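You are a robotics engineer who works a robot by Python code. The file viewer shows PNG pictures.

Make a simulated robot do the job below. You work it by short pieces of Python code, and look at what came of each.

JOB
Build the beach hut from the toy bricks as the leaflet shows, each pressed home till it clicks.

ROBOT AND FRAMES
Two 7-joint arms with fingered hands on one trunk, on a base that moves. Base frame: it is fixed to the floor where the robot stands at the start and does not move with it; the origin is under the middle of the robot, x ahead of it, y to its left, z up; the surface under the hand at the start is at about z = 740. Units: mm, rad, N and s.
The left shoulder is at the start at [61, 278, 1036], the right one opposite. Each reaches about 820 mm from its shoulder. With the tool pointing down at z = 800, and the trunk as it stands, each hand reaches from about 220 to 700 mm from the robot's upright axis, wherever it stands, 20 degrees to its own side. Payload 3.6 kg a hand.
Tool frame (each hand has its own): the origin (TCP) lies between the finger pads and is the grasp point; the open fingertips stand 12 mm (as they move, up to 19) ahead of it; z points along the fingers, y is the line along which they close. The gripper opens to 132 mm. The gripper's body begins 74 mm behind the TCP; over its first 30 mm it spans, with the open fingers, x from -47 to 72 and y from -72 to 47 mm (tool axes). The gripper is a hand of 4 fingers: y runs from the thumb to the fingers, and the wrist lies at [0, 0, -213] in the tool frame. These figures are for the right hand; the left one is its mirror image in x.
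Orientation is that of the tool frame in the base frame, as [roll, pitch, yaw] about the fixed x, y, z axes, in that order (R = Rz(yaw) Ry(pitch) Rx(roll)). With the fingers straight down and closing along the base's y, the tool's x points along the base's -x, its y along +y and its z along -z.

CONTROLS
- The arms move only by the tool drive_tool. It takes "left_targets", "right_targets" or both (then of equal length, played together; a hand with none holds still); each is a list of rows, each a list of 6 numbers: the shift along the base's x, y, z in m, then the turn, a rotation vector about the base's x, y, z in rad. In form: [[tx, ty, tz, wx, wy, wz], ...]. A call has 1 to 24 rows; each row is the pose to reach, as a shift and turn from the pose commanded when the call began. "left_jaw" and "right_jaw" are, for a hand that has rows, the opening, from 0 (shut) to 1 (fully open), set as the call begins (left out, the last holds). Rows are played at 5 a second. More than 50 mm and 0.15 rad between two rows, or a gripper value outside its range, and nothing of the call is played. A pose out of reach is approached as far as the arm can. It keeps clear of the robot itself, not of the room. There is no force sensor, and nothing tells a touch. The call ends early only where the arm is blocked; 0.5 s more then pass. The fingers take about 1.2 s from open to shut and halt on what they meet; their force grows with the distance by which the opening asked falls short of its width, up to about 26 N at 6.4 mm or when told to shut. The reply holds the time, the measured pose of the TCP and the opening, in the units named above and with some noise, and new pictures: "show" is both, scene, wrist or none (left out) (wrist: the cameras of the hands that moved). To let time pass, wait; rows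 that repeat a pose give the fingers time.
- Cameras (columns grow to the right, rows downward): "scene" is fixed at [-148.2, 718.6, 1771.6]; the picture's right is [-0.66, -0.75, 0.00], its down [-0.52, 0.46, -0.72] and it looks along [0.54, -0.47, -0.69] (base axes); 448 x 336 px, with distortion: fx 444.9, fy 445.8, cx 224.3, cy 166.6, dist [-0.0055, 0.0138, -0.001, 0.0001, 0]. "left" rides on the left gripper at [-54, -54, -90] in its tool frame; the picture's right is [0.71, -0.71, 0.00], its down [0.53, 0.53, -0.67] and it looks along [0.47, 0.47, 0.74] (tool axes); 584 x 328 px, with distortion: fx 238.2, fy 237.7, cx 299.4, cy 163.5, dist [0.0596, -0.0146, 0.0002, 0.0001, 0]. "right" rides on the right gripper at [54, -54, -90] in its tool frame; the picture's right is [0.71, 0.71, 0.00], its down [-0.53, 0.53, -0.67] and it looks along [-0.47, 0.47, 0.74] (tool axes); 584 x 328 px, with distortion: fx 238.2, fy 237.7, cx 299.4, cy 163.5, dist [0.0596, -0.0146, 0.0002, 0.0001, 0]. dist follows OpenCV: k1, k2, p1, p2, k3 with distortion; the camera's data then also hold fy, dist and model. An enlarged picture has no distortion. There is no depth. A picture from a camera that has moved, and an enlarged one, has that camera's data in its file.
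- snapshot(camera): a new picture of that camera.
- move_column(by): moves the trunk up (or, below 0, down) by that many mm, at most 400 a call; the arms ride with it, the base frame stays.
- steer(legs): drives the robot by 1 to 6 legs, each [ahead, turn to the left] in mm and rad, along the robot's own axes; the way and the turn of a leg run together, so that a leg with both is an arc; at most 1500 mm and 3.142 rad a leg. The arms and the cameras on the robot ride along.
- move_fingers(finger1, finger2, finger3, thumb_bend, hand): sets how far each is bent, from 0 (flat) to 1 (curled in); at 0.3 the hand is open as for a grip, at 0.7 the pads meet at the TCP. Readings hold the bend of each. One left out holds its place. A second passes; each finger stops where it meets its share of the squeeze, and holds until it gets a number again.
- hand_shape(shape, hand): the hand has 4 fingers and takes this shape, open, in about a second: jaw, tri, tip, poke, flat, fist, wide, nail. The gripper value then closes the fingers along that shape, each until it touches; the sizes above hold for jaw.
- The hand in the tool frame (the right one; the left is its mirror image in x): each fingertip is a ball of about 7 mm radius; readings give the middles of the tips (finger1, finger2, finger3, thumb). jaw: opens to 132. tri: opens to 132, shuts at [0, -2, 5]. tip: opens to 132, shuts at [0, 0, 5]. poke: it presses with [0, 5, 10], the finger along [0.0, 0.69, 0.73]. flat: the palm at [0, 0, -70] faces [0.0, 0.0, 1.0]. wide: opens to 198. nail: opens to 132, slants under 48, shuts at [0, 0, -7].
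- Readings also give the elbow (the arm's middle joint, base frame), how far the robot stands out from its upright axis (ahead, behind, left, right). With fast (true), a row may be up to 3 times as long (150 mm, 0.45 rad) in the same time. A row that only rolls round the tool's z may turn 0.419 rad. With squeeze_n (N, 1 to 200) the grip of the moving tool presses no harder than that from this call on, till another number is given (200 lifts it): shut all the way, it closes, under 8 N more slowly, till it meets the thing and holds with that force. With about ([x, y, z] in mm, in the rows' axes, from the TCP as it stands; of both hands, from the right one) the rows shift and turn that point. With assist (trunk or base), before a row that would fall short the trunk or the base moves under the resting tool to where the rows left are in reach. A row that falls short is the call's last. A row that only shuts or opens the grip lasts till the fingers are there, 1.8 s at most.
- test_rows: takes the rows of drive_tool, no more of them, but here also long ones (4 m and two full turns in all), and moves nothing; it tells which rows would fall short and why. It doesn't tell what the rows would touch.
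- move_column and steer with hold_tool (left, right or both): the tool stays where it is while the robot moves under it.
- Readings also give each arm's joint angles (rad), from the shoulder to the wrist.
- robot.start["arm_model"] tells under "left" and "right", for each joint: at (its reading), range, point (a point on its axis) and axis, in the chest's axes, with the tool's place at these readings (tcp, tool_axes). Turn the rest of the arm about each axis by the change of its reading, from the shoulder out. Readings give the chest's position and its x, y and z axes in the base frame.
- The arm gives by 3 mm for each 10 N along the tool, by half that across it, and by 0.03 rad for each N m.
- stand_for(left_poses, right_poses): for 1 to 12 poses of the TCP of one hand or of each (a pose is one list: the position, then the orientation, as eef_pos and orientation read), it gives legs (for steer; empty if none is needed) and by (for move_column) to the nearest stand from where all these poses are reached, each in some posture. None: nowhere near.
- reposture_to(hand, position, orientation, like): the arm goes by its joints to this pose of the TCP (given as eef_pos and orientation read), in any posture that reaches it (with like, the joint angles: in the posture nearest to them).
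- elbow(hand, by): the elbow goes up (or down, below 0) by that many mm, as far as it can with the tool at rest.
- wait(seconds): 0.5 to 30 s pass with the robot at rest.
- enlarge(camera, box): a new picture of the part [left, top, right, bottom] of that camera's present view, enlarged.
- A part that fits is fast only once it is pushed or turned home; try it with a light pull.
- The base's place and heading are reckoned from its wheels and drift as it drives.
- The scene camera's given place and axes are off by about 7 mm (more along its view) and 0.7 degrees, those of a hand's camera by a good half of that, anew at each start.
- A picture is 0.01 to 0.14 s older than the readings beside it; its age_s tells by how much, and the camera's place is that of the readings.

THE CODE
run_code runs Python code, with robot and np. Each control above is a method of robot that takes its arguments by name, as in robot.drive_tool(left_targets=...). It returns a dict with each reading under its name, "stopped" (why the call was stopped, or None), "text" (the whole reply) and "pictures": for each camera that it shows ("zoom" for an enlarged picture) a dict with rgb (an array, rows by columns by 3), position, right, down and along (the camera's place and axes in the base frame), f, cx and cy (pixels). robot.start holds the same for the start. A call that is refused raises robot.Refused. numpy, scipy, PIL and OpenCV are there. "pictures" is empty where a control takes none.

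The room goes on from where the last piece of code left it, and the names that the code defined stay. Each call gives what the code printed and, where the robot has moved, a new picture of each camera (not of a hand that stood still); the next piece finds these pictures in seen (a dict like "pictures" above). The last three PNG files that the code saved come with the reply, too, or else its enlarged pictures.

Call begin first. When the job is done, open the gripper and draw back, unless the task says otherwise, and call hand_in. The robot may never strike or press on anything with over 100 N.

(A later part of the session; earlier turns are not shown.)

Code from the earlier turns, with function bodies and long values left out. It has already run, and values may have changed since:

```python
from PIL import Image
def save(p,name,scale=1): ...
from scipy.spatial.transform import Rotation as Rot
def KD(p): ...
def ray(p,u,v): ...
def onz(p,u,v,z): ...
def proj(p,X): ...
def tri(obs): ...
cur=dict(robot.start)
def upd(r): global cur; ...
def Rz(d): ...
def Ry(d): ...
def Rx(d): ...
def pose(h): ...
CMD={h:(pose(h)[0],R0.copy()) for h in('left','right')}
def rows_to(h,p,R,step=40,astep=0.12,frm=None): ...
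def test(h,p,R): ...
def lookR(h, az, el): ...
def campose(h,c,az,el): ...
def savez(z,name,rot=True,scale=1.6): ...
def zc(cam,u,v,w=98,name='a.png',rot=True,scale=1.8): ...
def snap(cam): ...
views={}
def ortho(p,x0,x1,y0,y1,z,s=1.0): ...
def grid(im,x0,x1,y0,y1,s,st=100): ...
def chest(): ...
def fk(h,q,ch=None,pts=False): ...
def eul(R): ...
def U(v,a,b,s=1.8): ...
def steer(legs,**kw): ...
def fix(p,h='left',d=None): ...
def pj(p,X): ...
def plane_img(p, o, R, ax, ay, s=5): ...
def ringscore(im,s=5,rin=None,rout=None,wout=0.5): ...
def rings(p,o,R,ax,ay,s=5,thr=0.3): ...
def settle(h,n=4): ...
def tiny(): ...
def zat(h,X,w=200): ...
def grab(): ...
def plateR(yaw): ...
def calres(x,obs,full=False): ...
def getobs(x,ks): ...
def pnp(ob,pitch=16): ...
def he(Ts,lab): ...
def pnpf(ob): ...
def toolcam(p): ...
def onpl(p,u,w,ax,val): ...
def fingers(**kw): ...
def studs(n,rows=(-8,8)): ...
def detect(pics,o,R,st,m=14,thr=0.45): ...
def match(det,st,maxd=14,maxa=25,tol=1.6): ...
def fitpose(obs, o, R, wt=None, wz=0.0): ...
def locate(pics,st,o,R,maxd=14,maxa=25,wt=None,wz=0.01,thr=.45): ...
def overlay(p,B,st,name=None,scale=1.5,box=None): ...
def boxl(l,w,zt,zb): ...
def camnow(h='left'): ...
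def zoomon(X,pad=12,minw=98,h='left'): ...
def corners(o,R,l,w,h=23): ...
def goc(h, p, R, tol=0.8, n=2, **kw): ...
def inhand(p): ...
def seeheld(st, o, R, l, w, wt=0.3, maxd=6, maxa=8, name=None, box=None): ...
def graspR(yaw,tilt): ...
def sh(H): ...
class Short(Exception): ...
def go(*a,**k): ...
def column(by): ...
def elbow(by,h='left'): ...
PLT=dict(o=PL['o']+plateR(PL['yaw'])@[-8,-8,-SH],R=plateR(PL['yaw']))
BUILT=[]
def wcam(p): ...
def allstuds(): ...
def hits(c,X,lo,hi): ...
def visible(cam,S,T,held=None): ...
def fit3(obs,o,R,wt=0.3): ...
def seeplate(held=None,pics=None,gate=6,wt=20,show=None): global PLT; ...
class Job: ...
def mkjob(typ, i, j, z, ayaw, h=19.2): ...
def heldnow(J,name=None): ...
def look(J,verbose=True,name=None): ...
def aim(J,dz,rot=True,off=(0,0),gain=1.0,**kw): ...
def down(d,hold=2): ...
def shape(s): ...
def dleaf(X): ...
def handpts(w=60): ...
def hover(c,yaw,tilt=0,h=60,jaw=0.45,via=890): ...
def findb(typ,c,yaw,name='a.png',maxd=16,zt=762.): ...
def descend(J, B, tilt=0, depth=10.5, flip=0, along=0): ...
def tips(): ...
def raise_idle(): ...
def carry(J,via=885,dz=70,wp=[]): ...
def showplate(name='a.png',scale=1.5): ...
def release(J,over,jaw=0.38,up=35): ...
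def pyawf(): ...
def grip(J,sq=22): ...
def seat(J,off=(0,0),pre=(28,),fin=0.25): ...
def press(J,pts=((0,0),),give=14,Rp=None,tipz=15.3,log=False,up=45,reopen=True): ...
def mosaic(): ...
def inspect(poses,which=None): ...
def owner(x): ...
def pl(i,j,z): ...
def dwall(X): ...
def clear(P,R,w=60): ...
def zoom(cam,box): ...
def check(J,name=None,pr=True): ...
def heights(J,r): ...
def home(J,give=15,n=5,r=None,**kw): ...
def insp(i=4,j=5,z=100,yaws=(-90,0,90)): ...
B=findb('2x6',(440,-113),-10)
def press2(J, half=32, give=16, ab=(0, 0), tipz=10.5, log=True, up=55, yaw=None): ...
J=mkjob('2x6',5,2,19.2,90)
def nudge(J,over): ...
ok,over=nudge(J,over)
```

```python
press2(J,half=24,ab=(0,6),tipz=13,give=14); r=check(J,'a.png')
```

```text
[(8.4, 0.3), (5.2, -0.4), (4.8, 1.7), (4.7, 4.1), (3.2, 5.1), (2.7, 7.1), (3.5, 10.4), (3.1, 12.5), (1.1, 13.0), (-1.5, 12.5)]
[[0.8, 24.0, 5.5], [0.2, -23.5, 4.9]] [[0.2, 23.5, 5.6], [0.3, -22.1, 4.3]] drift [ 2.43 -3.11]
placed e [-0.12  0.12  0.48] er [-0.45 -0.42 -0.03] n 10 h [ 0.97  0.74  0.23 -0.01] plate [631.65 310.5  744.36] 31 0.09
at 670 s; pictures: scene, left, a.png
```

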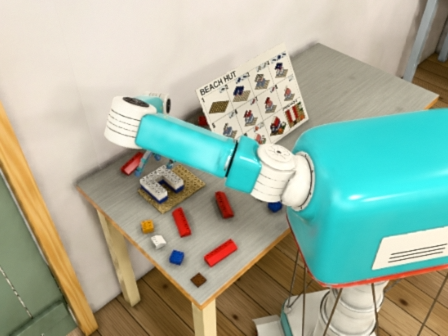

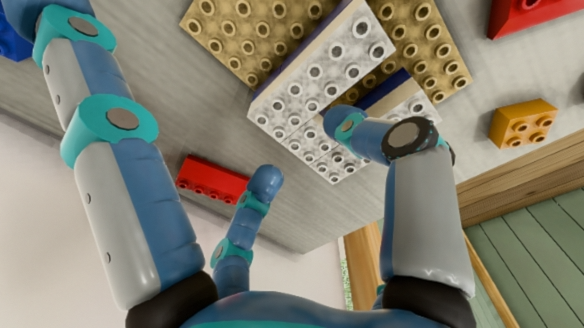

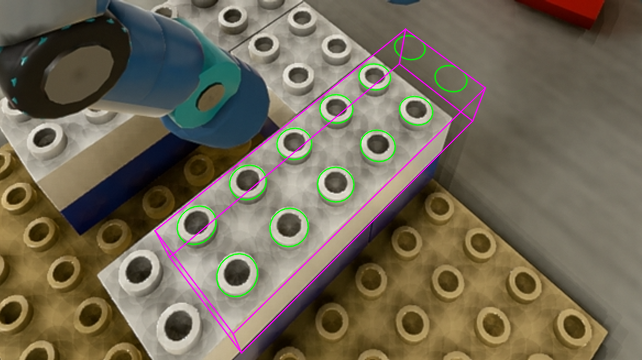

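```python
def unalias(held=None,rng=26,verbose=True):
    global PLT
    pics=[wcam(zoom('left',b)) for b in([120,0,440,180],[120,120,440,300])]
    T=PLT; S=allstuds(); V=S[visible(camnow()['position'],S,T,held)]; offs=[]
    for zl in np.unique(V[:,2]):
        W=V[V[:,2]==zl]; D=[]
        for p in pics:
            out,_,_=rings(p,T['o']+T['R'][:,2]*zl,T['R'],(W[:,0].min()-rng-6,W[:,0].max()+rng+6),(W[:,1].min()-rng-6,W[:,1].max()+rng+6),s=4,thr=.58)
            for q in out:
                if all(np.hypot(*(q[:2]-d))>4 for d in D): D.append(q[:2])
        if D: offs.append((np.array(D)[None]-W[:,None,:2]).reshape(-1,2))
    offs=np.concatenate(offs); offs=offs[np.abs(offs).max(1)<rng]
    cnt=(np.linalg.norm(offs[:,None]-offs[None],axis=2)<3).sum(1); sc=cnt-0.03*np.linalg.norm(offs,axis=1); k=sc.argmax()
    best=np.median(offs[np.linalg.norm(offs-offs[k],axis=1)<3],0); other=cnt[np.linalg.norm(offs-best,axis=1)>8].max()
    if verbose and (np.linalg.norm(best)>3 or cnt[k]-other<2): print('plate shift',best,'votes',cnt[k],'next',other)
    PLT=dict(o=T['o']+T['R'][:,:2]@best,R=T['R'])
_check=check
def check(J,name=None,pr=True):
    BUILT.append(J.rec)
    try: unalias()
    finally: BUILT.pop()
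    return _check(J,name,pr)
go('left',jaw=0.6,hold=2,verbose=False)
r=check(J,'a.png'); print(pyawf()); showplate('b.png',1.3)
```

```text
plate shift [  0.68 -15.78] votes 45 next 39
placed e [-0.1   0.12  0.58] er [-0.45 -0.36 -0.03] n 12 h [1.05 0.85 0.3  0.11] plate [616.06 309.37 743.45] 39 0.09
2.8906934138747364
at 672 s; pictures: scene, left, a.png, b.png
```

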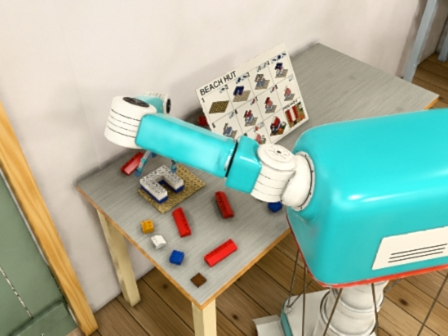

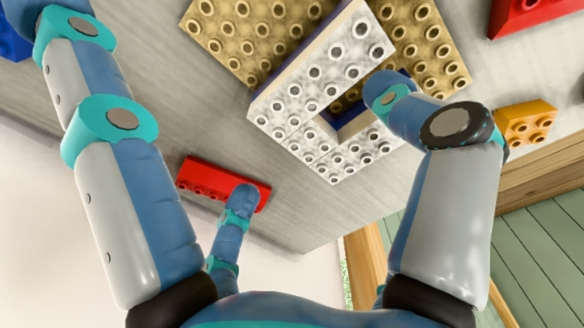

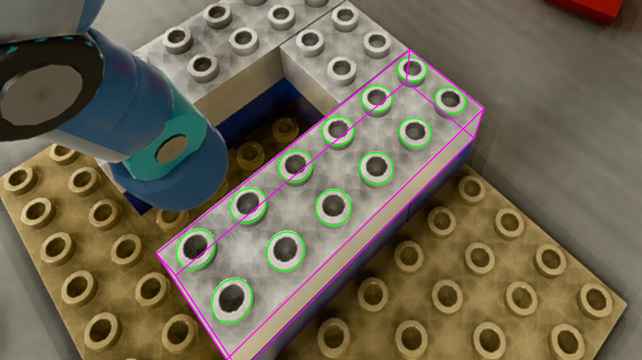

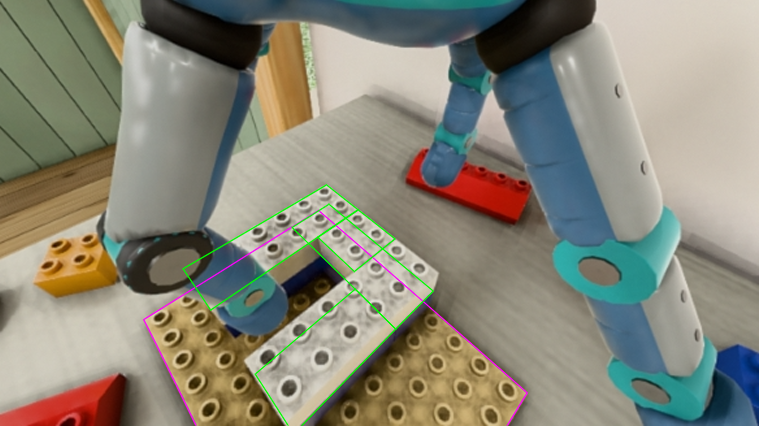

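```python
COMP=np.array([0.,0.])
def press4(J,a=0,b=0,give=15,tipz=13.5,log=True,up=55,rad=11.3,turn=45,yaw=None,comp=None):
    Rc=CMD['left'][1]; yc=np.degrees(np.arctan2(-Rc[1,0],-Rc[0,0])) if yaw is None else yaw; y0=pyawf()+turn
    yw=y0+90*np.round((yc-y0)/90+(0.1 if yc<-40 else -0.1)); Rp=graspR(yw,0)
    def at(): return PLT['o']+PLT['R']@(J.ol+J.Rl@[a,b,0])
    go('left',at()+[0,0,45],Rp,verbose=False,step=20)
    if cur['left_shape']!='jaw': shape('jaw')
    go('left',jaw=max(0,(2*rad-13)/132),hold=2,squeeze_n=200,verbose=False)
    go('left',at()+[0,0,tipz+10],Rp,step=12,hold=3,verbose=False)
    for i in range(4):
        seeplate(held=(PLT['o']+PLT['R']@(J.ol+[0,0,3]),PLT['R']@J.Rl,J.l,J.w,J.top))
        c=at()+[0,0,tipz]; e=c+[0,0,8]-pose('left')[0]
        if np.abs(e[:2]).max()<0.6 or i==3: break
        go('left',CMD['left'][0]+e*0.9,hold=2,verbose=False)
    P0=pose('left')[0]; zoff=P0[2]-CMD['left'][0][2]; L=[]; t0=cur['left_fingertips']; xy0=CMD['left'][0][:2].copy(); g=0
    comp=COMP if comp is None else np.array(comp)
    while g<give-0.6 and CMD['left'][0][2]+zoff>c[2]-give-6:
        d=min(2.5,give-g); go('left',np.r_[xy0+comp*max(0,g+(d if g>1 else 0))/15,CMD['left'][0][2]-d],verbose=False,hold=1,step=1.5)
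        P=pose('left')[0]; g=P[2]-CMD['left'][0][2]-zoff; L.append((round(P[2]-c[2],1),round(g,1)))
    go('left',hold=2,verbose=False); P=pose('left')[0]
    if log: print('press',(a,b),[tuple(map(float,l)) for l in L],'drift',(P-c)[:2])
    if log>1: print(t0,cur['left_fingertips'])
    go('left',np.r_[xy0,P[2]-zoff+1],step=2.0,verbose=False)
    go('left',np.r_[xy0,at()[2]+up],step=10,verbose=False,hold=1); go('left',jaw=0.75,hold=2,verbose=False)
press4(J,a=-16,log=2,comp=(-1.5,1.5)); r=check(J,'a.png')
```

```text
press (-16, 0) [(4.8, -0.8), (3.3, 0.2), (1.0, 0.4), (0.7, 2.6), (0.7, 5.1), (0.8, 7.7), (0.8, 10.2), (0.4, 12.3), (0.4, 14.8)] drift [ 0.59 -0.82]
[[-12.5, 0.3, 5.1], [-0.3, 10.9, 4.8], [11.1, -0.5, 4.7], [-0.2, -10.8, 5.4]] [[-10.8, 0.2, 5.3], [0.4, 11.9, 5.2], [11.1, -0.5, 4.7], [0.5, -11.9, 4.6]]
placed e [ 0.01 -0.03  0.02] er [-0.03  0.7   0.06] n 12 h [-0.15  0.24 -0.2   0.19] plate [615.3  310.19 744.78] 52 0.07
at 693 s; pictures: scene, left, a.png
```

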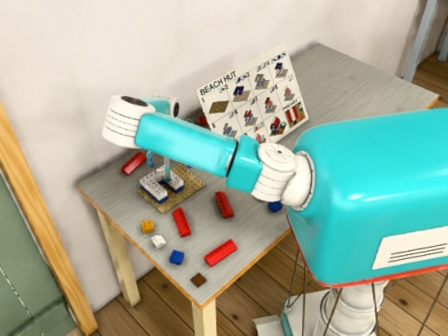

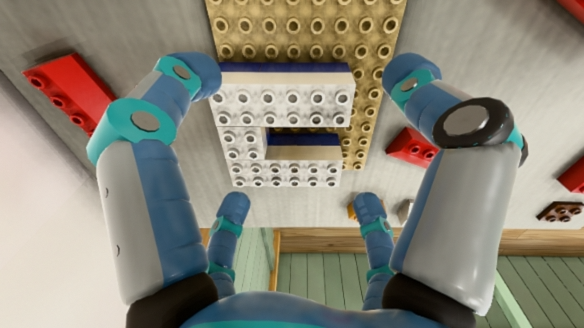

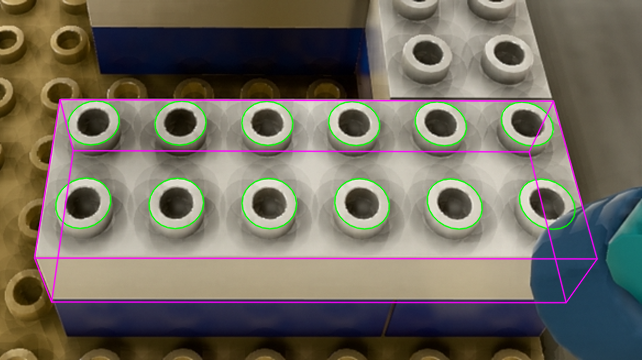

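```python
shape('tip'); BUILT.append(J.rec); insp()
go('left',[760,215,850],graspR(100,0),hold=2,jaw=0.9); print(cur['left_joint angles'],clear(*pose('left'),120))
go('left',[770,200,850],graspR(185,0),hold=2); print(cur['left_joint angles'],clear(*pose('left'),120))
v=wcam(snap('left')); views['far2']=v
Bx=(700,980,-130,330)
Image.fromarray(grid(ortho(v,*Bx,739,s=2),*Bx,2,50)).save('b.png')
B=findb('2x6',(840,45),-72,maxd=24)
```

```text
rms 0.048 plate studs 74
3 2x6 (1, 2, 19.2) n 38 dz 0.15 tilt [-0.07  0.04]
4 2x2 (3, 6, 19.2) n 12 dz 0.11 tilt [ 0.17 -0.09]
5 2x6 (5, 2, 19.2) n 35 dz 0.29 tilt [0.12 0.29]
left at [759.1 213.2 846.8] err [-0.9 -1.8 -3.2] rot [-0.26  0.16  0.3 ] w 114.6 t 704.3
[1.627, 1.344, -2.047, 1.408, -1.147, 1.033, 0.88] (67.7, 'kn')
left at [769.9 199.4 847.7] err [-0.1 -0.6 -2.3] rot [ 0.04 -0.11  0.04] w 117.7 t 707.6
[1.7, 1.267, -2.169, 1.346, -1.051, 0.998, 2.325] (37.5, 'idle')
2x6 [843.3   49.01 761.18] yaw -73.5 n 7 0.05
at 708 s; pictures: scene, left, b.png, a.png
```

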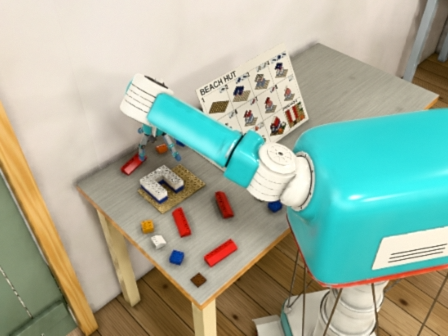

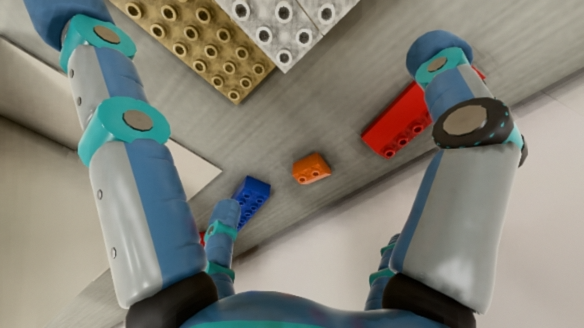

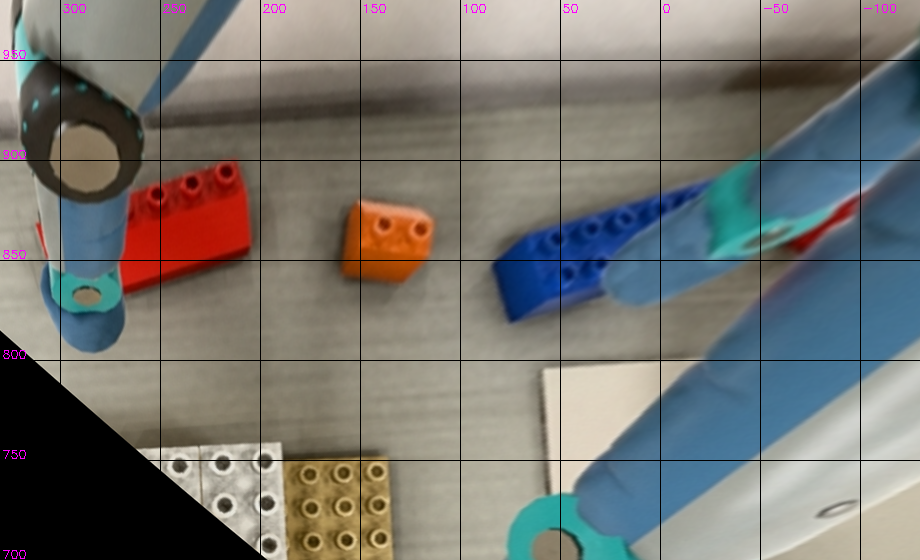

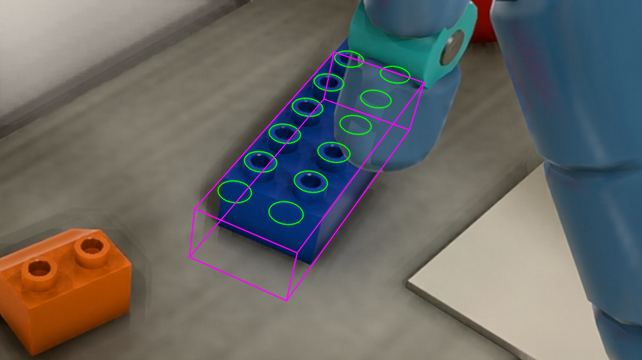

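```python
go('left',[720,220,860],graspR(100,0),verbose=False); go('left',[700,220,860],graspR(40,0),verbose=False,hold=2)
BUILT.pop(); press4(J,a=0,b=1.5,give=19,comp=(-1.5,1.5)); r=check(J); BUILT.append(J.rec); shape('tip'); insp(); tiny()
```

```text
press (0, 1.5) [(6.0, 0.2), (3.1, -0.2), (2.7, 1.9), (2.4, 4.1), (2.3, 6.5), (2.1, 8.8), (2.3, 11.5), (2.2, 13.9), (1.8, 16.0), (2.2, 18.9)] drift [ 0.6  -2.98]
placed e [-0.08  0.05  0.11] er [ 0.04  0.09 -0.04] n 12 h [0.05 0.1  0.11 0.16] plate [614.66 307.93 743.71] 54 0.09
rms 0.044 plate studs 72
3 2x6 (1, 2, 19.2) n 38 dz 0.13 tilt [-0.06  0.01]
4 2x2 (3, 6, 19.2) n 13 dz 0.11 tilt [ 0.2  -0.13]
5 2x6 (5, 2, 19.2) n 35 dz 0.16 tilt [ 0.07 -0.13]
at 746 s; pictures: scene, left, a.png
```

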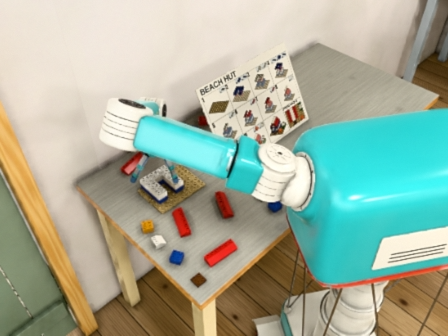

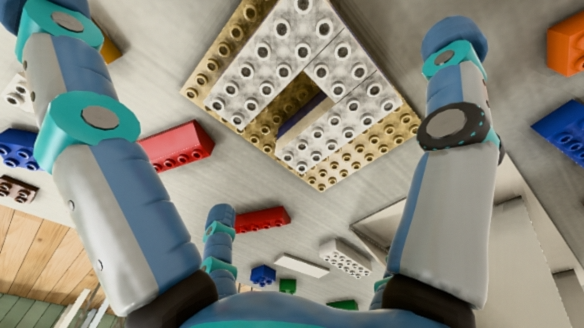

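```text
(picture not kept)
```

```python
def lean(az,deg,R):
    # tilt so that the fingers point toward azimuth az
    d=np.array([np.cos(np.radians(az)),np.sin(np.radians(az)),0]); return Rot.from_rotvec(np.cross([0,0,-1.],d)*np.radians(deg)).as_matrix()@R
go('left',[780,190,850],graspR(150,0),hold=2,jaw=0.45); print(cur['left_joint angles'],clear(*pose('left'),60))
v=wcam(snap('left')); views['far3']=v; savez(v,'b.png',scale=1.8)
B=findb('2x6',(848,34),-73.5,maxd=7)
Bo=findb('s2',(858,140),-100+180,maxd=14,name=None)
```

```text
left at [778.5 190.  846.5] err [-1.5  0.  -3.5] rot [-0.12  0.2   0.15] w 57.8 t 748.8
[1.628, 1.248, -2.051, 1.285, -1.087, 1.058, 1.719] (45.7, 'idle')
2x6 [847.06  33.79 761.18] yaw -73.4 n 12 0.03
s2 [856.53 141.68 761.21] yaw 81.7 n 2 0.00
at 749 s; pictures: scene, left, b.png, a.png
```

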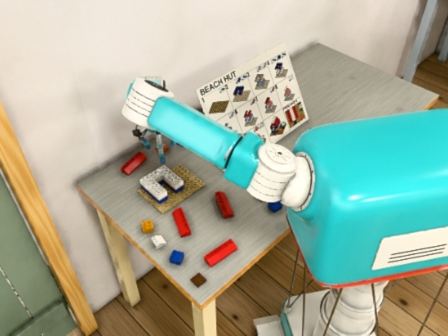

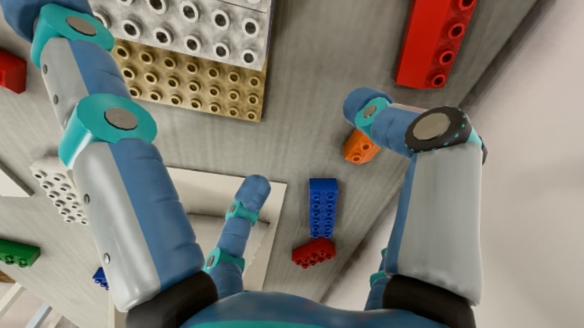

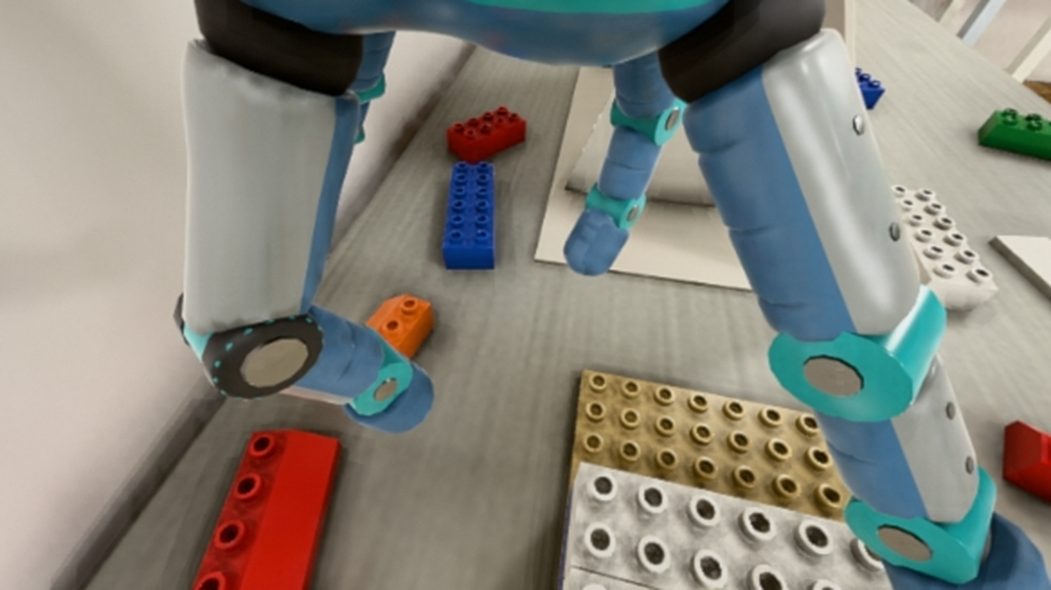

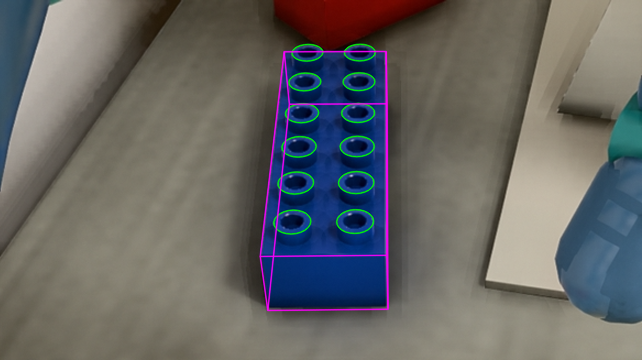

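```python
go('left',[700,230,900],graspR(60,0),verbose=False); go('left',[560,230,900],graspR(0,0),verbose=False,jaw=0.45,hold=2)
for i in range(3): fingers(finger3=1)
savez(snap('left'),'a.png',rot=False,scale=1)
for i in range(3): fingers(finger1=1)
savez(snap('left'),'b.png',rot=False,scale=1)
for s in('tri','poke','fist','nail'):
    shape(s); upd(robot.wait(seconds=1)); print(s); tips()
go('left',jaw=0.3,hold=3,verbose=False); tips()
shape('tri'); go('left',jaw=0.3,hold=3,verbose=False); tips()
```

```text
{'finger3': 1} 88.7 [0.05, 0.52, 0.43, 0.52] [[-96.3, -0.4, -9.3], [-0.4, 36.2, 4.8], [48.2, 0.3, 13.2], [-0.1, -35.7, 4.7]]
{'finger3': 1} 88.8 [0.05, 0.52, 0.79, 0.52] [[-96.3, -0.4, -9.3], [-0.4, 36.2, 4.8], [-7.8, -0.2, -4.8], [-0.1, -35.7, 4.7]]
{'finger3': 1} 88.8 [0.05, 0.52, 0.95, 0.52] [[-96.3, -0.4, -9.3], [-0.4, 36.2, 4.8], [-18.5, 0.1, -29.8], [-0.1, -35.7, 4.7]]
{'finger1': 1} 44.3 [0.44, 0.52, 1.0, 0.52] [[-47.1, -0.3, 12.1], [-0.4, 36.2, 4.8], [-17.2, -0.5, -39.4], [-0.1, -35.7, 4.7]]
{'finger1': 1} 24.3 [0.8, 0.52, 1.0, 0.52] [[7.5, -0.2, -8.1], [-0.4, 36.2, 4.8], [-17.2, -0.5, -39.4], [-0.1, -35.7, 4.7]]
{'finger1': 1} 31.0 [0.88, 0.52, 1.0, 0.52] [[11.9, -0.3, -20.1], [-0.4, 36.2, 4.8], [-17.2, 0.4, -41.4], [-0.1, -35.7, 4.7]]
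tri
w 132.1 [0.3, 0.3, 0.3, 0.3] [[-73.3, -0.6, 5.9], [-0.1, 71.5, 6.1], [72.1, 0.6, 6.0], [0.1, -72.3, 5.3]]
poke
w 0.0 [0.77, 0.76, 0.77, 0.91] [[-19.0, 0.4, -27.4], [0.1, 20.8, -26.9], [18.8, -0.4, -26.8], [-0.1, 1.2, 4.7]]
fist
w 0.0 [0.78, 0.77, 0.78, 0.95] [[-4.4, -0.2, -12.8], [0.1, 5.8, -10.5], [3.3, 0.4, -11.9], [0.4, 7.3, -22.4]]
nail
w 130.2 [0.06, 0.3, 0.06, 0.31] [[-94.8, -0.4, -8.6], [-0.4, 71.8, 4.4], [95.5, 0.1, -8.6], [-0.5, -72.7, 4.8]]
w 39.6 [0.07, 0.62, 0.06, 0.51] [[-94.2, 0.4, -6.9], [-0.4, 26.3, -7.1], [95.1, 0.3, -7.2], [-0.2, -27.1, -6.8]]
w 39.8 [0.58, 0.58, 0.58, 0.58] [[-26.3, -0.2, 4.5], [0.5, 26.1, 5.1], [26.5, 0.6, 5.3], [0.2, -27.5, 5.3]]
at 778 s; pictures: scene, left, a.png, b.png
```

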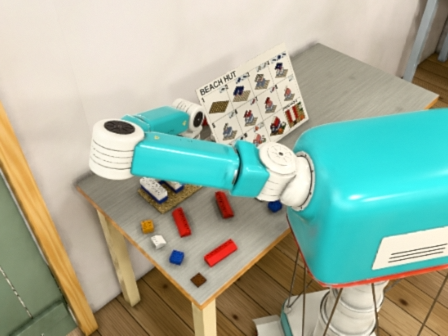

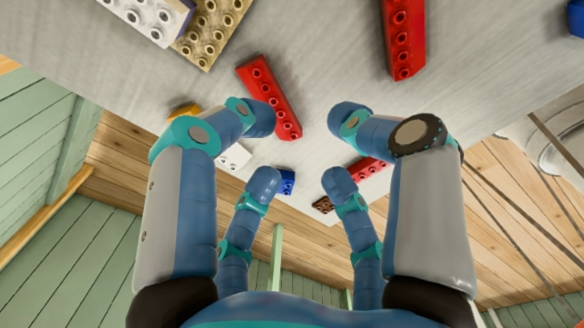

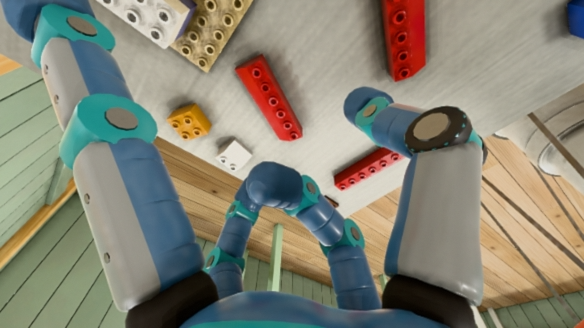

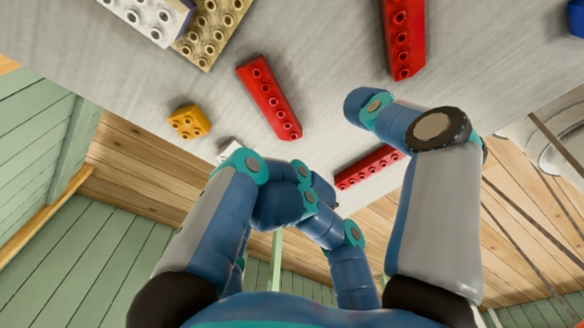

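```python
shape('tip'); go('left',jaw=0.42,hold=2,verbose=False)
for i in range(3): upd(robot.move_fingers(hand='left',finger3=1,finger1=0))
tips()
Rg=graspR(B['yaw'],-25); Pg=B['o']+[0,0,-10.5]-Rg@[0,0,5.]
_,_,pts=fk('left',cur['left_joint angles'],pts=True); print(pts, np.linalg.norm(pts[3]-pts[1]),np.linalg.norm(pts[5]-pts[3]))
print([(n,round(min(dleaf(Pg+Rg@np.array(p,float)),dwall(Pg+Rg@np.array(p,float)))-r)) for n,p,r in handpts(56)])
go('left',[720,220,880],Rg); test('left',Pg+[0,0,50],Rg); test('left',Pg,Rg)
```

```text
w 89.4 [0.04, 0.53, 0.94, 0.53] [[-97.5, -0.2, -12.0], [-0.4, 34.1, 4.4], [-18.1, 0.0, -28.6], [-0.3, -33.9, 5.3]]
[[ 220.15  188.52 1113.09]
 [ 268.23  231.87 1134.31]
 [ 314.03  308.54 1162.04]
 [ 446.46  474.99 1219.83]
 [ 501.26  402.78 1186.2 ]
 [ 558.6   230.99 1111.71]
 [ 558.36  230.86 1056.75]] 313.34361748682846 289.48066806477397
[('tip', 36), ('tip', 104), ('kn', 15), ('kn', 116), ('idle', 93), ('idle', 51), ('idle2', 86), ('idle2', 54), ('idlek', 87), ('idlek', 55), ('body', 34), ('cam', 69), ('arm', 50), ('wrist', 48)]
left at [718.8 219.9 877.6] err [-1.2 -0.1 -2.4] rot [0.25 0.04 0.06] w 89.4 t 788.1
every row is in reach
left fingertips at the last pose, as now bent (base frame): [[870.0, -44.0, 854.0], [879.0, 44.0, 798.0], [846.0, 37.0, 844.0], [814.0, 24.0, 798.0]]
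every row is in reach
left fingertips at the last pose, as now bent (base frame): [[870.0, -44.0, 804.0], [879.0, 44.0, 748.0], [846.0, 37.0, 794.0], [814.0, 24.0, 748.0]]
at 788 s; pictures: scene, left
```

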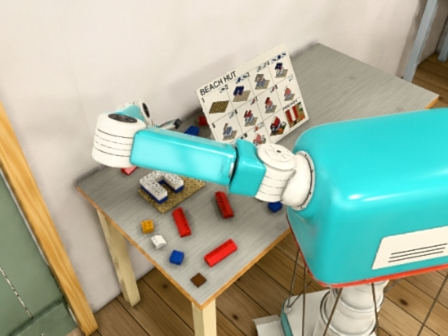

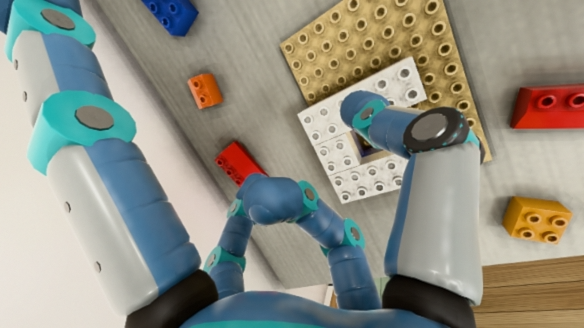

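```python
def armclear():
    _,_,pts=fk('left',cur['left_joint angles'],pts=True)
    return round(min(dleaf(a+(b-a)*t) for a,b in((pts[3],pts[5]),(pts[5],pts[6])) for t in np.linspace(0,1,30)))
column(-30)
go('left',[800,160,825],verbose=False); print(armclear(),cur['left_elbow'])
go('left',[830,90,810],step=15,verbose=False); print(armclear(),cur['left_elbow'])
go('left',Pg+[0,15,45],step=10,hold=2); print(armclear(),cur['left_elbow'],cur['left_joint angles'])
B=findb('2x6',B['o'][:2],B['yaw'],maxd=7)
savez(zoom('scene',[120,60,260,165]),'b.png',rot=False,scale=1.6)
```

```text
chest [102.3, 9.6, 1081.6] [0.8715, -0.487, -0.0574] [719.5 221.6 847.1]
167 [536.7, 400.1, 1082.0]
116 [566.3, 333.7, 1058.2]
left at [845.6  48.1 800.7] err [-0.85 -2.71  0.49] rot [0. 0. 0.] w 89.4 t 793.2
95 [582.2, 284.1, 1045.1] [1.175, 0.976, -1.148, 0.904, -1.344, 1.061, -2.286]
2x6 [847.38  33.42 761.  ] yaw -73.3 n 12 0.03
at 793 s; pictures: scene, right, left, a.png, b.png
```

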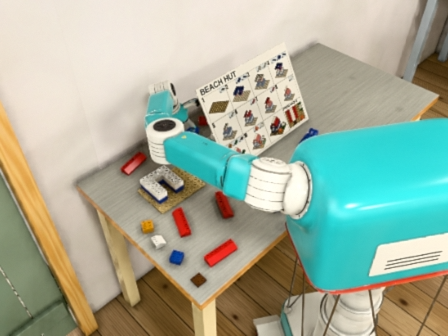

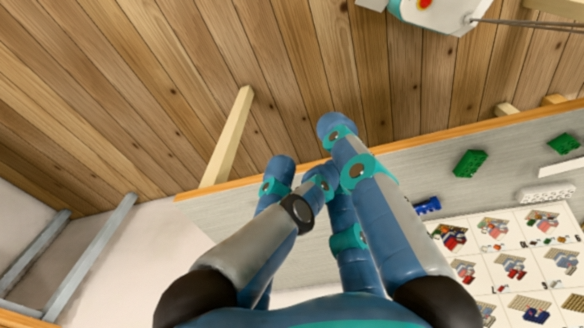

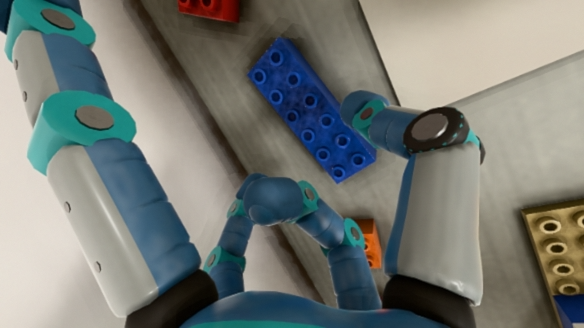

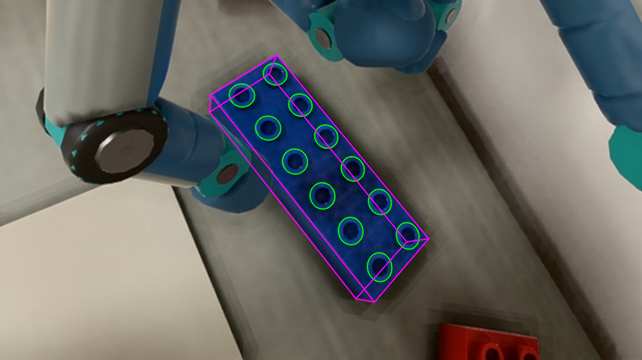

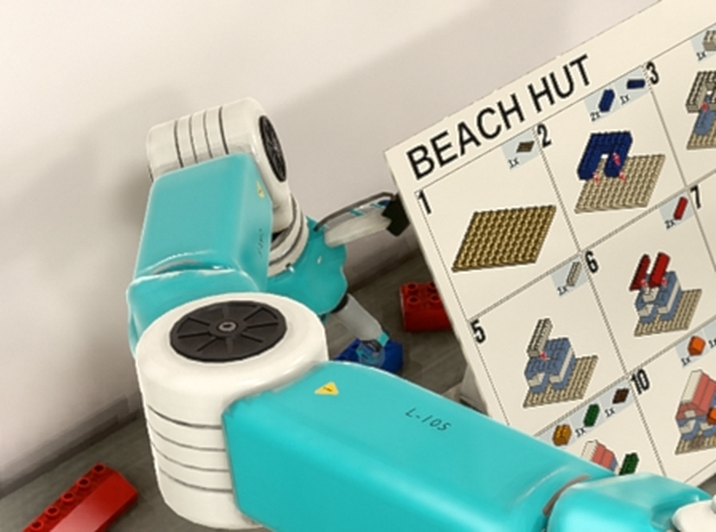

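```python
J=mkjob('2x6',1,6,38.4,0)
descend(J,B,tilt=-25); print(armclear())
fingers(finger2=0.60,thumb_bend=0.60); sh(heldnow(J))
fingers(finger2=0.70,thumb_bend=0.625); sh(heldnow(J))
go('left',CMD['left'][0]+[0,0,4],step=10,hold=3,verbose=False); tips(); sh(heldnow(J))
upd(robot.wait(seconds=3)); tips(); sh(heldnow(J,'a.png'))
```

```text
o [-4.44  0.64 -4.07] rot [-0.19 25.4  -0.01] rms 0.044 n 9
94
{'finger2': 0.6, 'thumb_bend': 0.6} 86.5 [0.04, 0.6, 1.0, 0.59] [[-97.5, -0.2, -12.0], [-0.2, 23.1, 5.8], [-17.4, 0.3, -38.6], [-0.2, -23.0, 4.8]]
o [-4.36  0.61 -3.92] rot [-0.33 25.39  0.1 ] rms 0.038 n 9
{'finger2': 0.7, 'thumb_bend': 0.625} 85.8 [0.04, 0.59, 1.0, 0.63] [[-97.5, -0.2, -12.0], [0.0, 20.5, 11.1], [-17.4, 0.3, -38.6], [0.2, -18.5, 5.4]]
o [-4.78  1.52 -2.42] rot [ 3.65 25.45  0.38] rms 0.080 n 9
w 85.3 [0.04, 0.58, 1.0, 0.63] [[-97.5, -0.2, -12.0], [-0.3, 21.4, 11.8], [-17.4, 0.3, -38.6], [0.4, -16.7, 5.3]]
o [-4.7   4.37 -2.17] rot [ 8.62 25.56  1.65] rms 0.044 n 8
w 85.3 [0.04, 0.58, 1.0, 0.63] [[-97.5, -0.2, -12.0], [-0.1, 23.6, 12.2], [-17.4, 0.3, -38.6], [0.4, -16.7, 5.3]]
o [-4.7   4.51 -2.15] rot [ 8.82 25.75  1.83] rms 0.042 n 8
at 803 s; pictures: scene, left, a.png
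```

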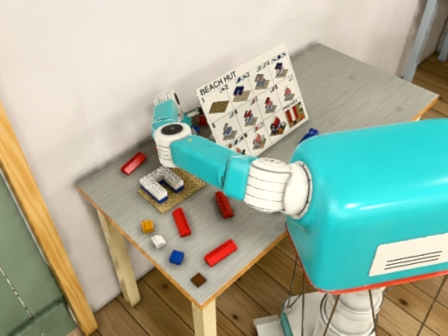

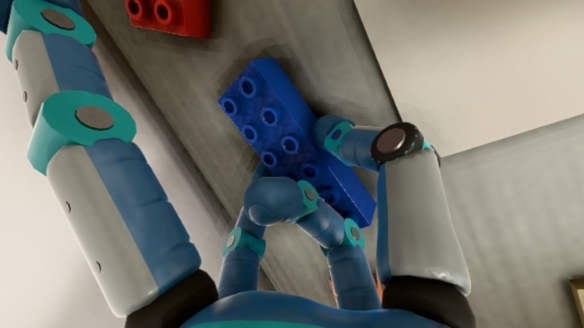

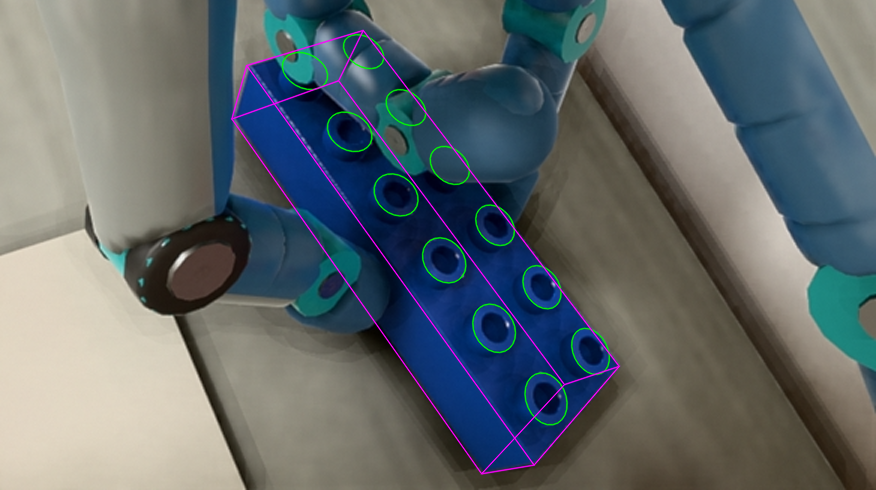

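```python
go('left',CMD['left'][0]+[0,0,-3],step=10,hold=2,verbose=False)
fingers(finger2=0.55,thumb_bend=0.55); sh(heldnow(J))
P,Rt=pose('left'); d=J.H['o']-[-4.44,0.6,-4.0]; go('left',CMD['left'][0]+Rt@d,hold=2,verbose=False); sh(heldnow(J))
fingers(finger2=0.60,thumb_bend=0.60); sh(heldnow(J))
fingers(finger2=0.625,thumb_bend=0.625); sh(heldnow(J))
go('left',CMD['left'][0]+[0,0,4],step=10,hold=3,verbose=False); tips(); sh(heldnow(J))
upd(robot.wait(seconds=4)); tips(); sh(heldnow(J)); tiny()
```

```text
{'finger2': 0.55, 'thumb_bend': 0.55} 88.7 [0.04, 0.54, 1.0, 0.55] [[-97.5, -0.2, -12.0], [0.5, 32.0, 8.0], [-17.4, 0.3, -38.6], [-0.7, -31.2, 5.0]]
o [-4.68 -0.32 -3.19] rot [ 0.39 25.42  3.38] rms 0.043 n 9
o [-4.37  1.18 -4.59] rot [ 0.48 25.56  3.39] rms 0.049 n 8
{'finger2': 0.6, 'thumb_bend': 0.6} 86.4 [0.04, 0.6, 1.0, 0.59] [[-97.5, -0.2, -12.0], [0.1, 23.3, 5.5], [-17.4, 0.3, -38.6], [0.0, -23.1, 5.6]]
o [-3.93  0.86 -4.36] rot [ 0.66 25.3   3.44] rms 0.034 n 8
{'finger2': 0.625, 'thumb_bend': 0.625} 86.0 [0.04, 0.61, 1.0, 0.62] [[-97.5, -0.2, -12.0], [-0.5, 21.0, 5.1], [-17.4, 0.3, -38.6], [-0.5, -19.7, 5.7]]
o [-3.99  0.26 -4.41] rot [-0.24 25.4   2.79] rms 0.039 n 9
w 86.0 [0.04, 0.62, 1.0, 0.62] [[-97.5, -0.2, -12.0], [-0.5, 21.0, 5.1], [-17.4, 0.3, -38.6], [0.7, -20.2, 5.1]]
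o [-3.98  0.1  -4.55] rot [ 0.03 25.25  2.83] rms 0.042 n 9
w 86.0 [0.04, 0.62, 1.0, 0.62] [[-97.5, -0.2, -12.0], [-0.5, 21.0, 5.1], [-17.4, 0.3, -38.6], [0.7, -20.2, 5.1]]
o [-3.95  0.14 -4.53] rot [-0.03 25.21  2.88] rms 0.046 n 9
at 812 s; pictures: scene, a.png
```

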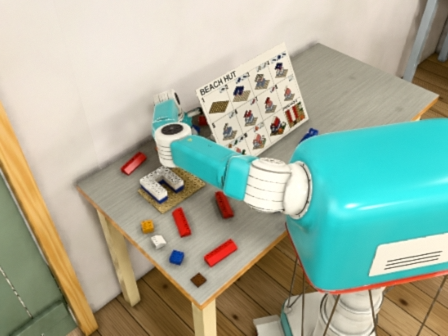

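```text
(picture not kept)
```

```python
fingers(finger2=0.637,thumb_bend=0.637); upd(robot.wait(seconds=1)); tips(); sh(heldnow(J))
assert abs(J.H['o'][1])<2.5
go('left',CMD['left'][0]+[-2,8,36],step=8,verbose=False); sh(heldnow(J))
go('left',[825,100,830],step=12,verbose=False); go('left',[790,170,850],step=15,hold=2,verbose=False); sh(heldnow(J)); tips()
carry(J,via=850,dz=50); look(J); showplate()
```

```text
{'finger2': 0.637, 'thumb_bend': 0.637} 85.8 [0.04, 0.6, 1.0, 0.63] [[-97.5, -0.2, -12.0], [-0.5, 20.9, 6.3], [-17.4, 0.3, -38.6], [-0.2, -18.6, 6.4]]
w 85.8 [0.04, 0.6, 1.0, 0.63] [[-97.5, -0.2, -12.0], [-0.5, 20.9, 6.3], [-17.4, 0.3, -38.6], [-0.2, -18.6, 6.4]]
o [-4.    1.92 -3.4 ] rot [ 3.25 25.3   3.35] rms 0.041 n 8
o [-3.96  1.92 -3.39] rot [ 3.3  25.18  3.36] rms 0.036 n 8
o [-3.89  2.07 -3.17] rot [ 3.2  25.07  3.42] rms 0.029 n 8
w 85.8 [0.04, 0.6, 1.0, 0.63] [[-97.5, -0.2, -12.0], [-0.5, 20.9, 6.3], [-17.4, 0.3, -38.6], [-0.2, -18.6, 6.4]]
q [0.738, 1.733, -0.991, 1.63, -1.018, 0.935, -2.594]
e [ 0.31 -0.9  50.18] er [-0.16  0.02  0.02] | hand [-3.83  2.11 -3.14] 8 0.02 | plate [614.86 308.11 744.95] 21 0.12 | give [ 0.03 -2.05  1.24]
at 821 s; pictures: scene, left, a.png
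```

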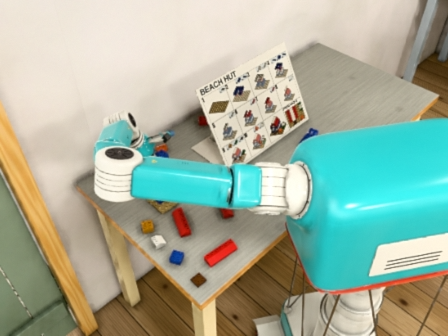

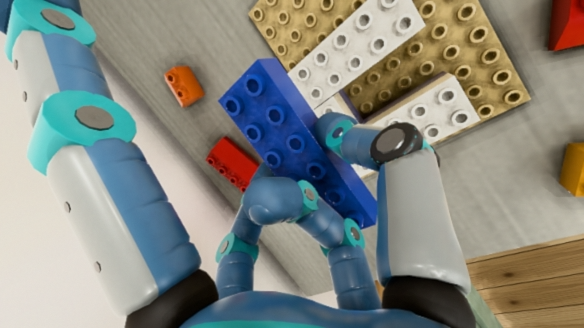

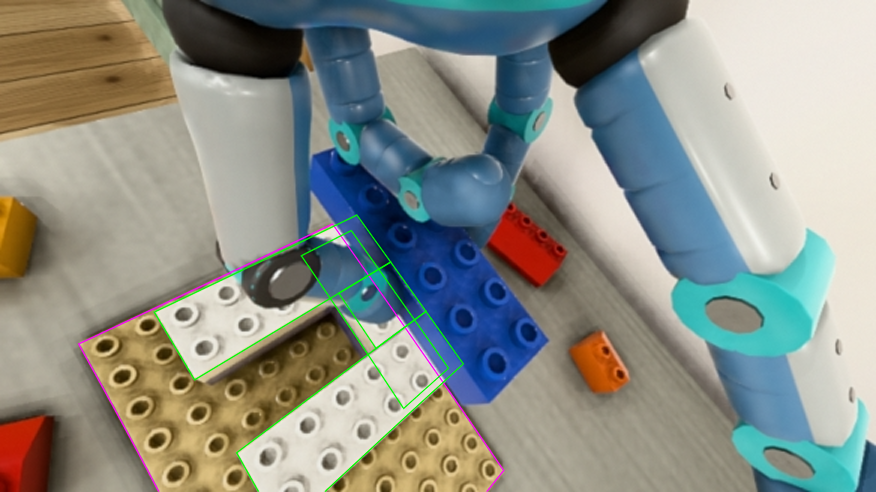

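```python
def release_f(J,over,b=0.55,up=50):
    down(-max(0,over-1.0),hold=1)
    upd(robot.move_fingers(hand='left',finger2=b,thumb_bend=b)); go('left',CMD['left'][0]+[0,0,up],step=10,hold=2,verbose=False)
ok,over=seat(J,pre=(20,)); ok,over=nudge(J,over); print(ok)
if ok:
    release_f(J,over,up=70); shape('jaw'); go('left',PLT['o']+PLT['R']@J.ol+[0,0,55],graspR(pyawf()-45,0),jaw=0.75,hold=2,verbose=False); print(cur['left_elbow']); check(J)
    press4(J,give=19,comp=(-1.5,1.5)); r=check(J,'a.png')
```

```text
above [ 0.19 -0.2   6.12] [ 0.07 -0.25  0.1 ] hand [-3.82  2.15 -3.11]
seated e [0.34 0.16 3.48] er [ 0.7  -0.4  -0.27] over 3.4 hand z -5.1
True
[512.9, 433.8, 1124.3]
placed e [-0.06 -0.27  3.38] er [0.91 0.21 0.01] n 12 h [3.31 3.82 2.95 3.46] plate [612.88 308.65 744.17] 19 0.08
press (0, 0) [(8.5, 0.2), (5.0, -0.8), (4.4, 1.1), (3.8, 3.0), (3.9, 5.6), (3.8, 8.0), (3.7, 10.4), (3.7, 12.9), (3.4, 15.1), (3.5, 17.7), (3.4, 18.9)] drift [0.99 0.41]
placed e [-0.06 -0.4   0.5 ] er [ 1.24 -0.05 -0.  ] n 12 h [0.11 0.81 0.2  0.89] plate [612.47 307.92 744.39] 20 0.10
at 857 s; pictures: scene, left, a.png
```

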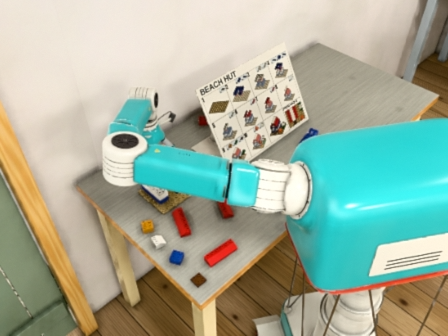

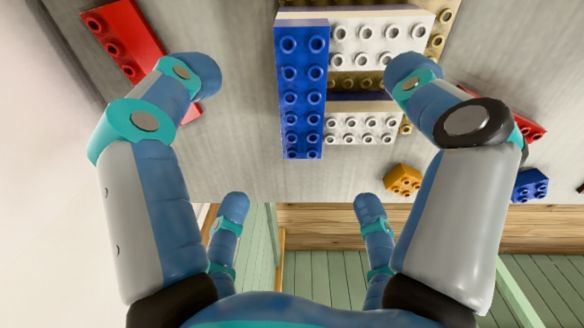

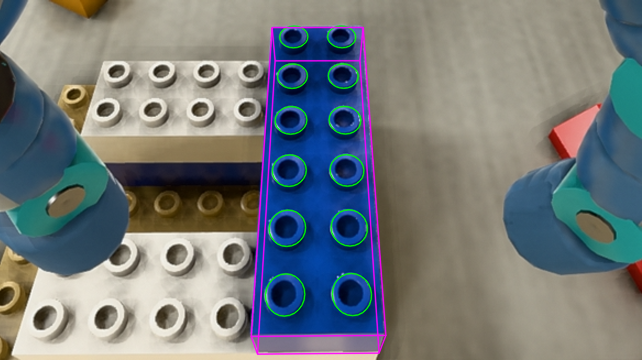

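```python
press4(J,b=2.5,give=19,comp=(0,1.5)); r=check(J); tiny()
```

```text
press (0, 2.5) [(5.4, -0.7), (3.9, 0.3), (3.7, 2.6), (3.5, 4.9), (3.5, 7.4), (3.3, 9.7), (3.3, 12.2), (3.2, 14.6), (2.0, 15.9), (1.8, 18.2), (1.8, 19.0)] drift [1.12 0.37]
placed e [-0.09  0.11 -0.09] er [ 0.04  0.23 -0.02] n 12 h [ 0.09  0.12 -0.29 -0.27] plate [611.57 308.81 743.98] 19 0.06
at 878 s; pictures: scene, left, a.png
```

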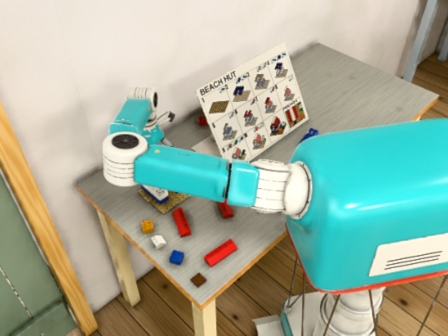

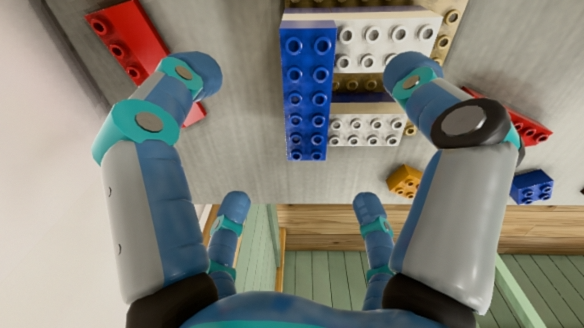

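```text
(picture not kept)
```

```python
BUILT.append(J.rec); shape('tip'); go('left',jaw=0.6,verbose=False); column(30); elbow(150); insp(z=115)
go('left',[560,170,885],graspR(0,0),verbose=False)
hover((418,36),0,jaw=0.36)
B=findb('2x2',(418,36),0)
```

```text
chest [100.2, 10.7, 1111.1] [0.8722, -0.4873, -0.0435] [731.2 251.1 890.7]
elbow [518.8, 374.6, 1263.1] [2.053, 1.414, -2.55, 1.569, -0.984, 0.941, -1.688] [-1.3  0.1  0.8]
rms 0.048 plate studs 70
3 2x6 (1, 2, 19.2) n 26 dz 0.12 tilt [ 0.02 -0.03]
5 2x6 (5, 2, 19.2) n 22 dz 0.17 tilt [ 0.19 -0.02]
6 2x6 (1, 6, 38.4) n 34 dz 0.23 tilt [-0.25 -0.02]
clear (88.1, 'idle')
q [1.731, 0.89, -1.983, 2.423, -1.871, 0.986, 0.843] elbow [575.9, 214.1, 1196.4]
2x2 [412.52  33.01 761.25] yaw -4.7 n 4 0.02
at 900 s; pictures: scene, right, left, a.png
```

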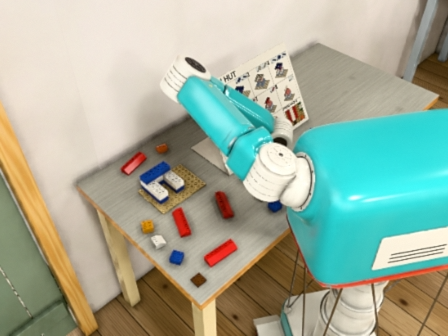

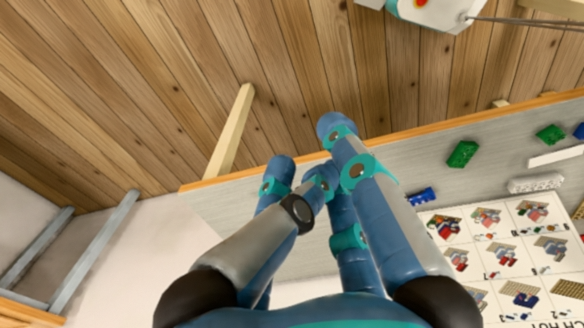

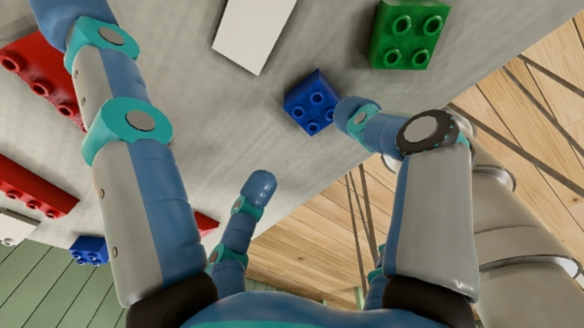

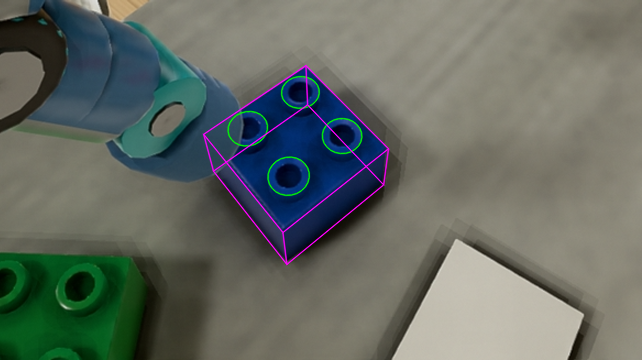

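```python
def putdown(J,off,jaw=0.36,pre=(28,)):
    ok,over=seat(J,off=off,pre=pre); ok,over=nudge(J,over)
    if not ok: heldnow(J,'a.png'); raise Exception('not seated')
    release(J,over,jaw=jaw,up=50)
J=mkjob('2x2',1,4,38.4,90)
descend(J,B); grip(J)
carry(J,wp=[([540,170,885],)],dz=55); look(J)
putdown(J,(0,-1.5)); press4(J,give=13,comp=(-1,1)); r=check(J,'a.png')
```

```text
o [ 0.52  1.28 -6.09] rot [ 0.62  0.31 -0.38] rms 0.007 n 4
w 30.2 [0.17, 0.63, 0.14, 0.61] [[-83.4, 0.3, 0.7], [-0.3, 18.9, 3.8], [87.6, 0.7, -1.4], [-0.2, -18.5, 3.4]]
w 73.6 [0.15, 0.63, 0.07, 0.61] [[-85.5, 0.2, -1.4], [-0.3, 18.9, 3.8], [92.6, -0.1, -6.9], [-0.2, -18.5, 3.4]]
o [ 0.57  0.05 -7.33] rot [ 0.12  0.34 -0.36] rms 0.005 n 4
q [1.7, 1.637, -2.129, 1.737, -1.311, 0.995, -0.747]
e [-0.12  0.18 51.1 ] er [ 1.21 -0.16  0.02] | hand [ 0.76  0.07 -4.42] 4 0.01 | plate [612.94 307.22 743.63] 25 0.09 | give [-0.32  0.01 -1.25]
high [ 0.18 -0.99 28.53] [ 0.33 -0.02 -0.08]
above [ 0.31 -0.52  7.33] [-0.42  0.   -0.07] hand [ 0.85  0.18 -4.27]
seated e [-0.09 -0.42  2.76] er [-0.61  0.1   0.1 ] over 3.4 hand z -5.2
nudged e [ 0.15 -0.28  2.95] er [-0.58 -0.08  0.19]
press (0, 0) [(5.0, -0.7), (3.8, 0.6), (3.4, 2.7), (1.8, 3.6), (0.9, 5.2), (0.8, 7.6), (0.6, 9.9), (0.7, 12.5)] drift [ 0.56 -0.25]
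placed e [ 0.2  -0.05  0.28] er [ 0.09 -0.24  0.13] n 4 h [0.32 0.19 0.37 0.24] plate [613.18 307.87 744.47] 24 0.14
at 944 s; pictures: scene, left, a.png
```

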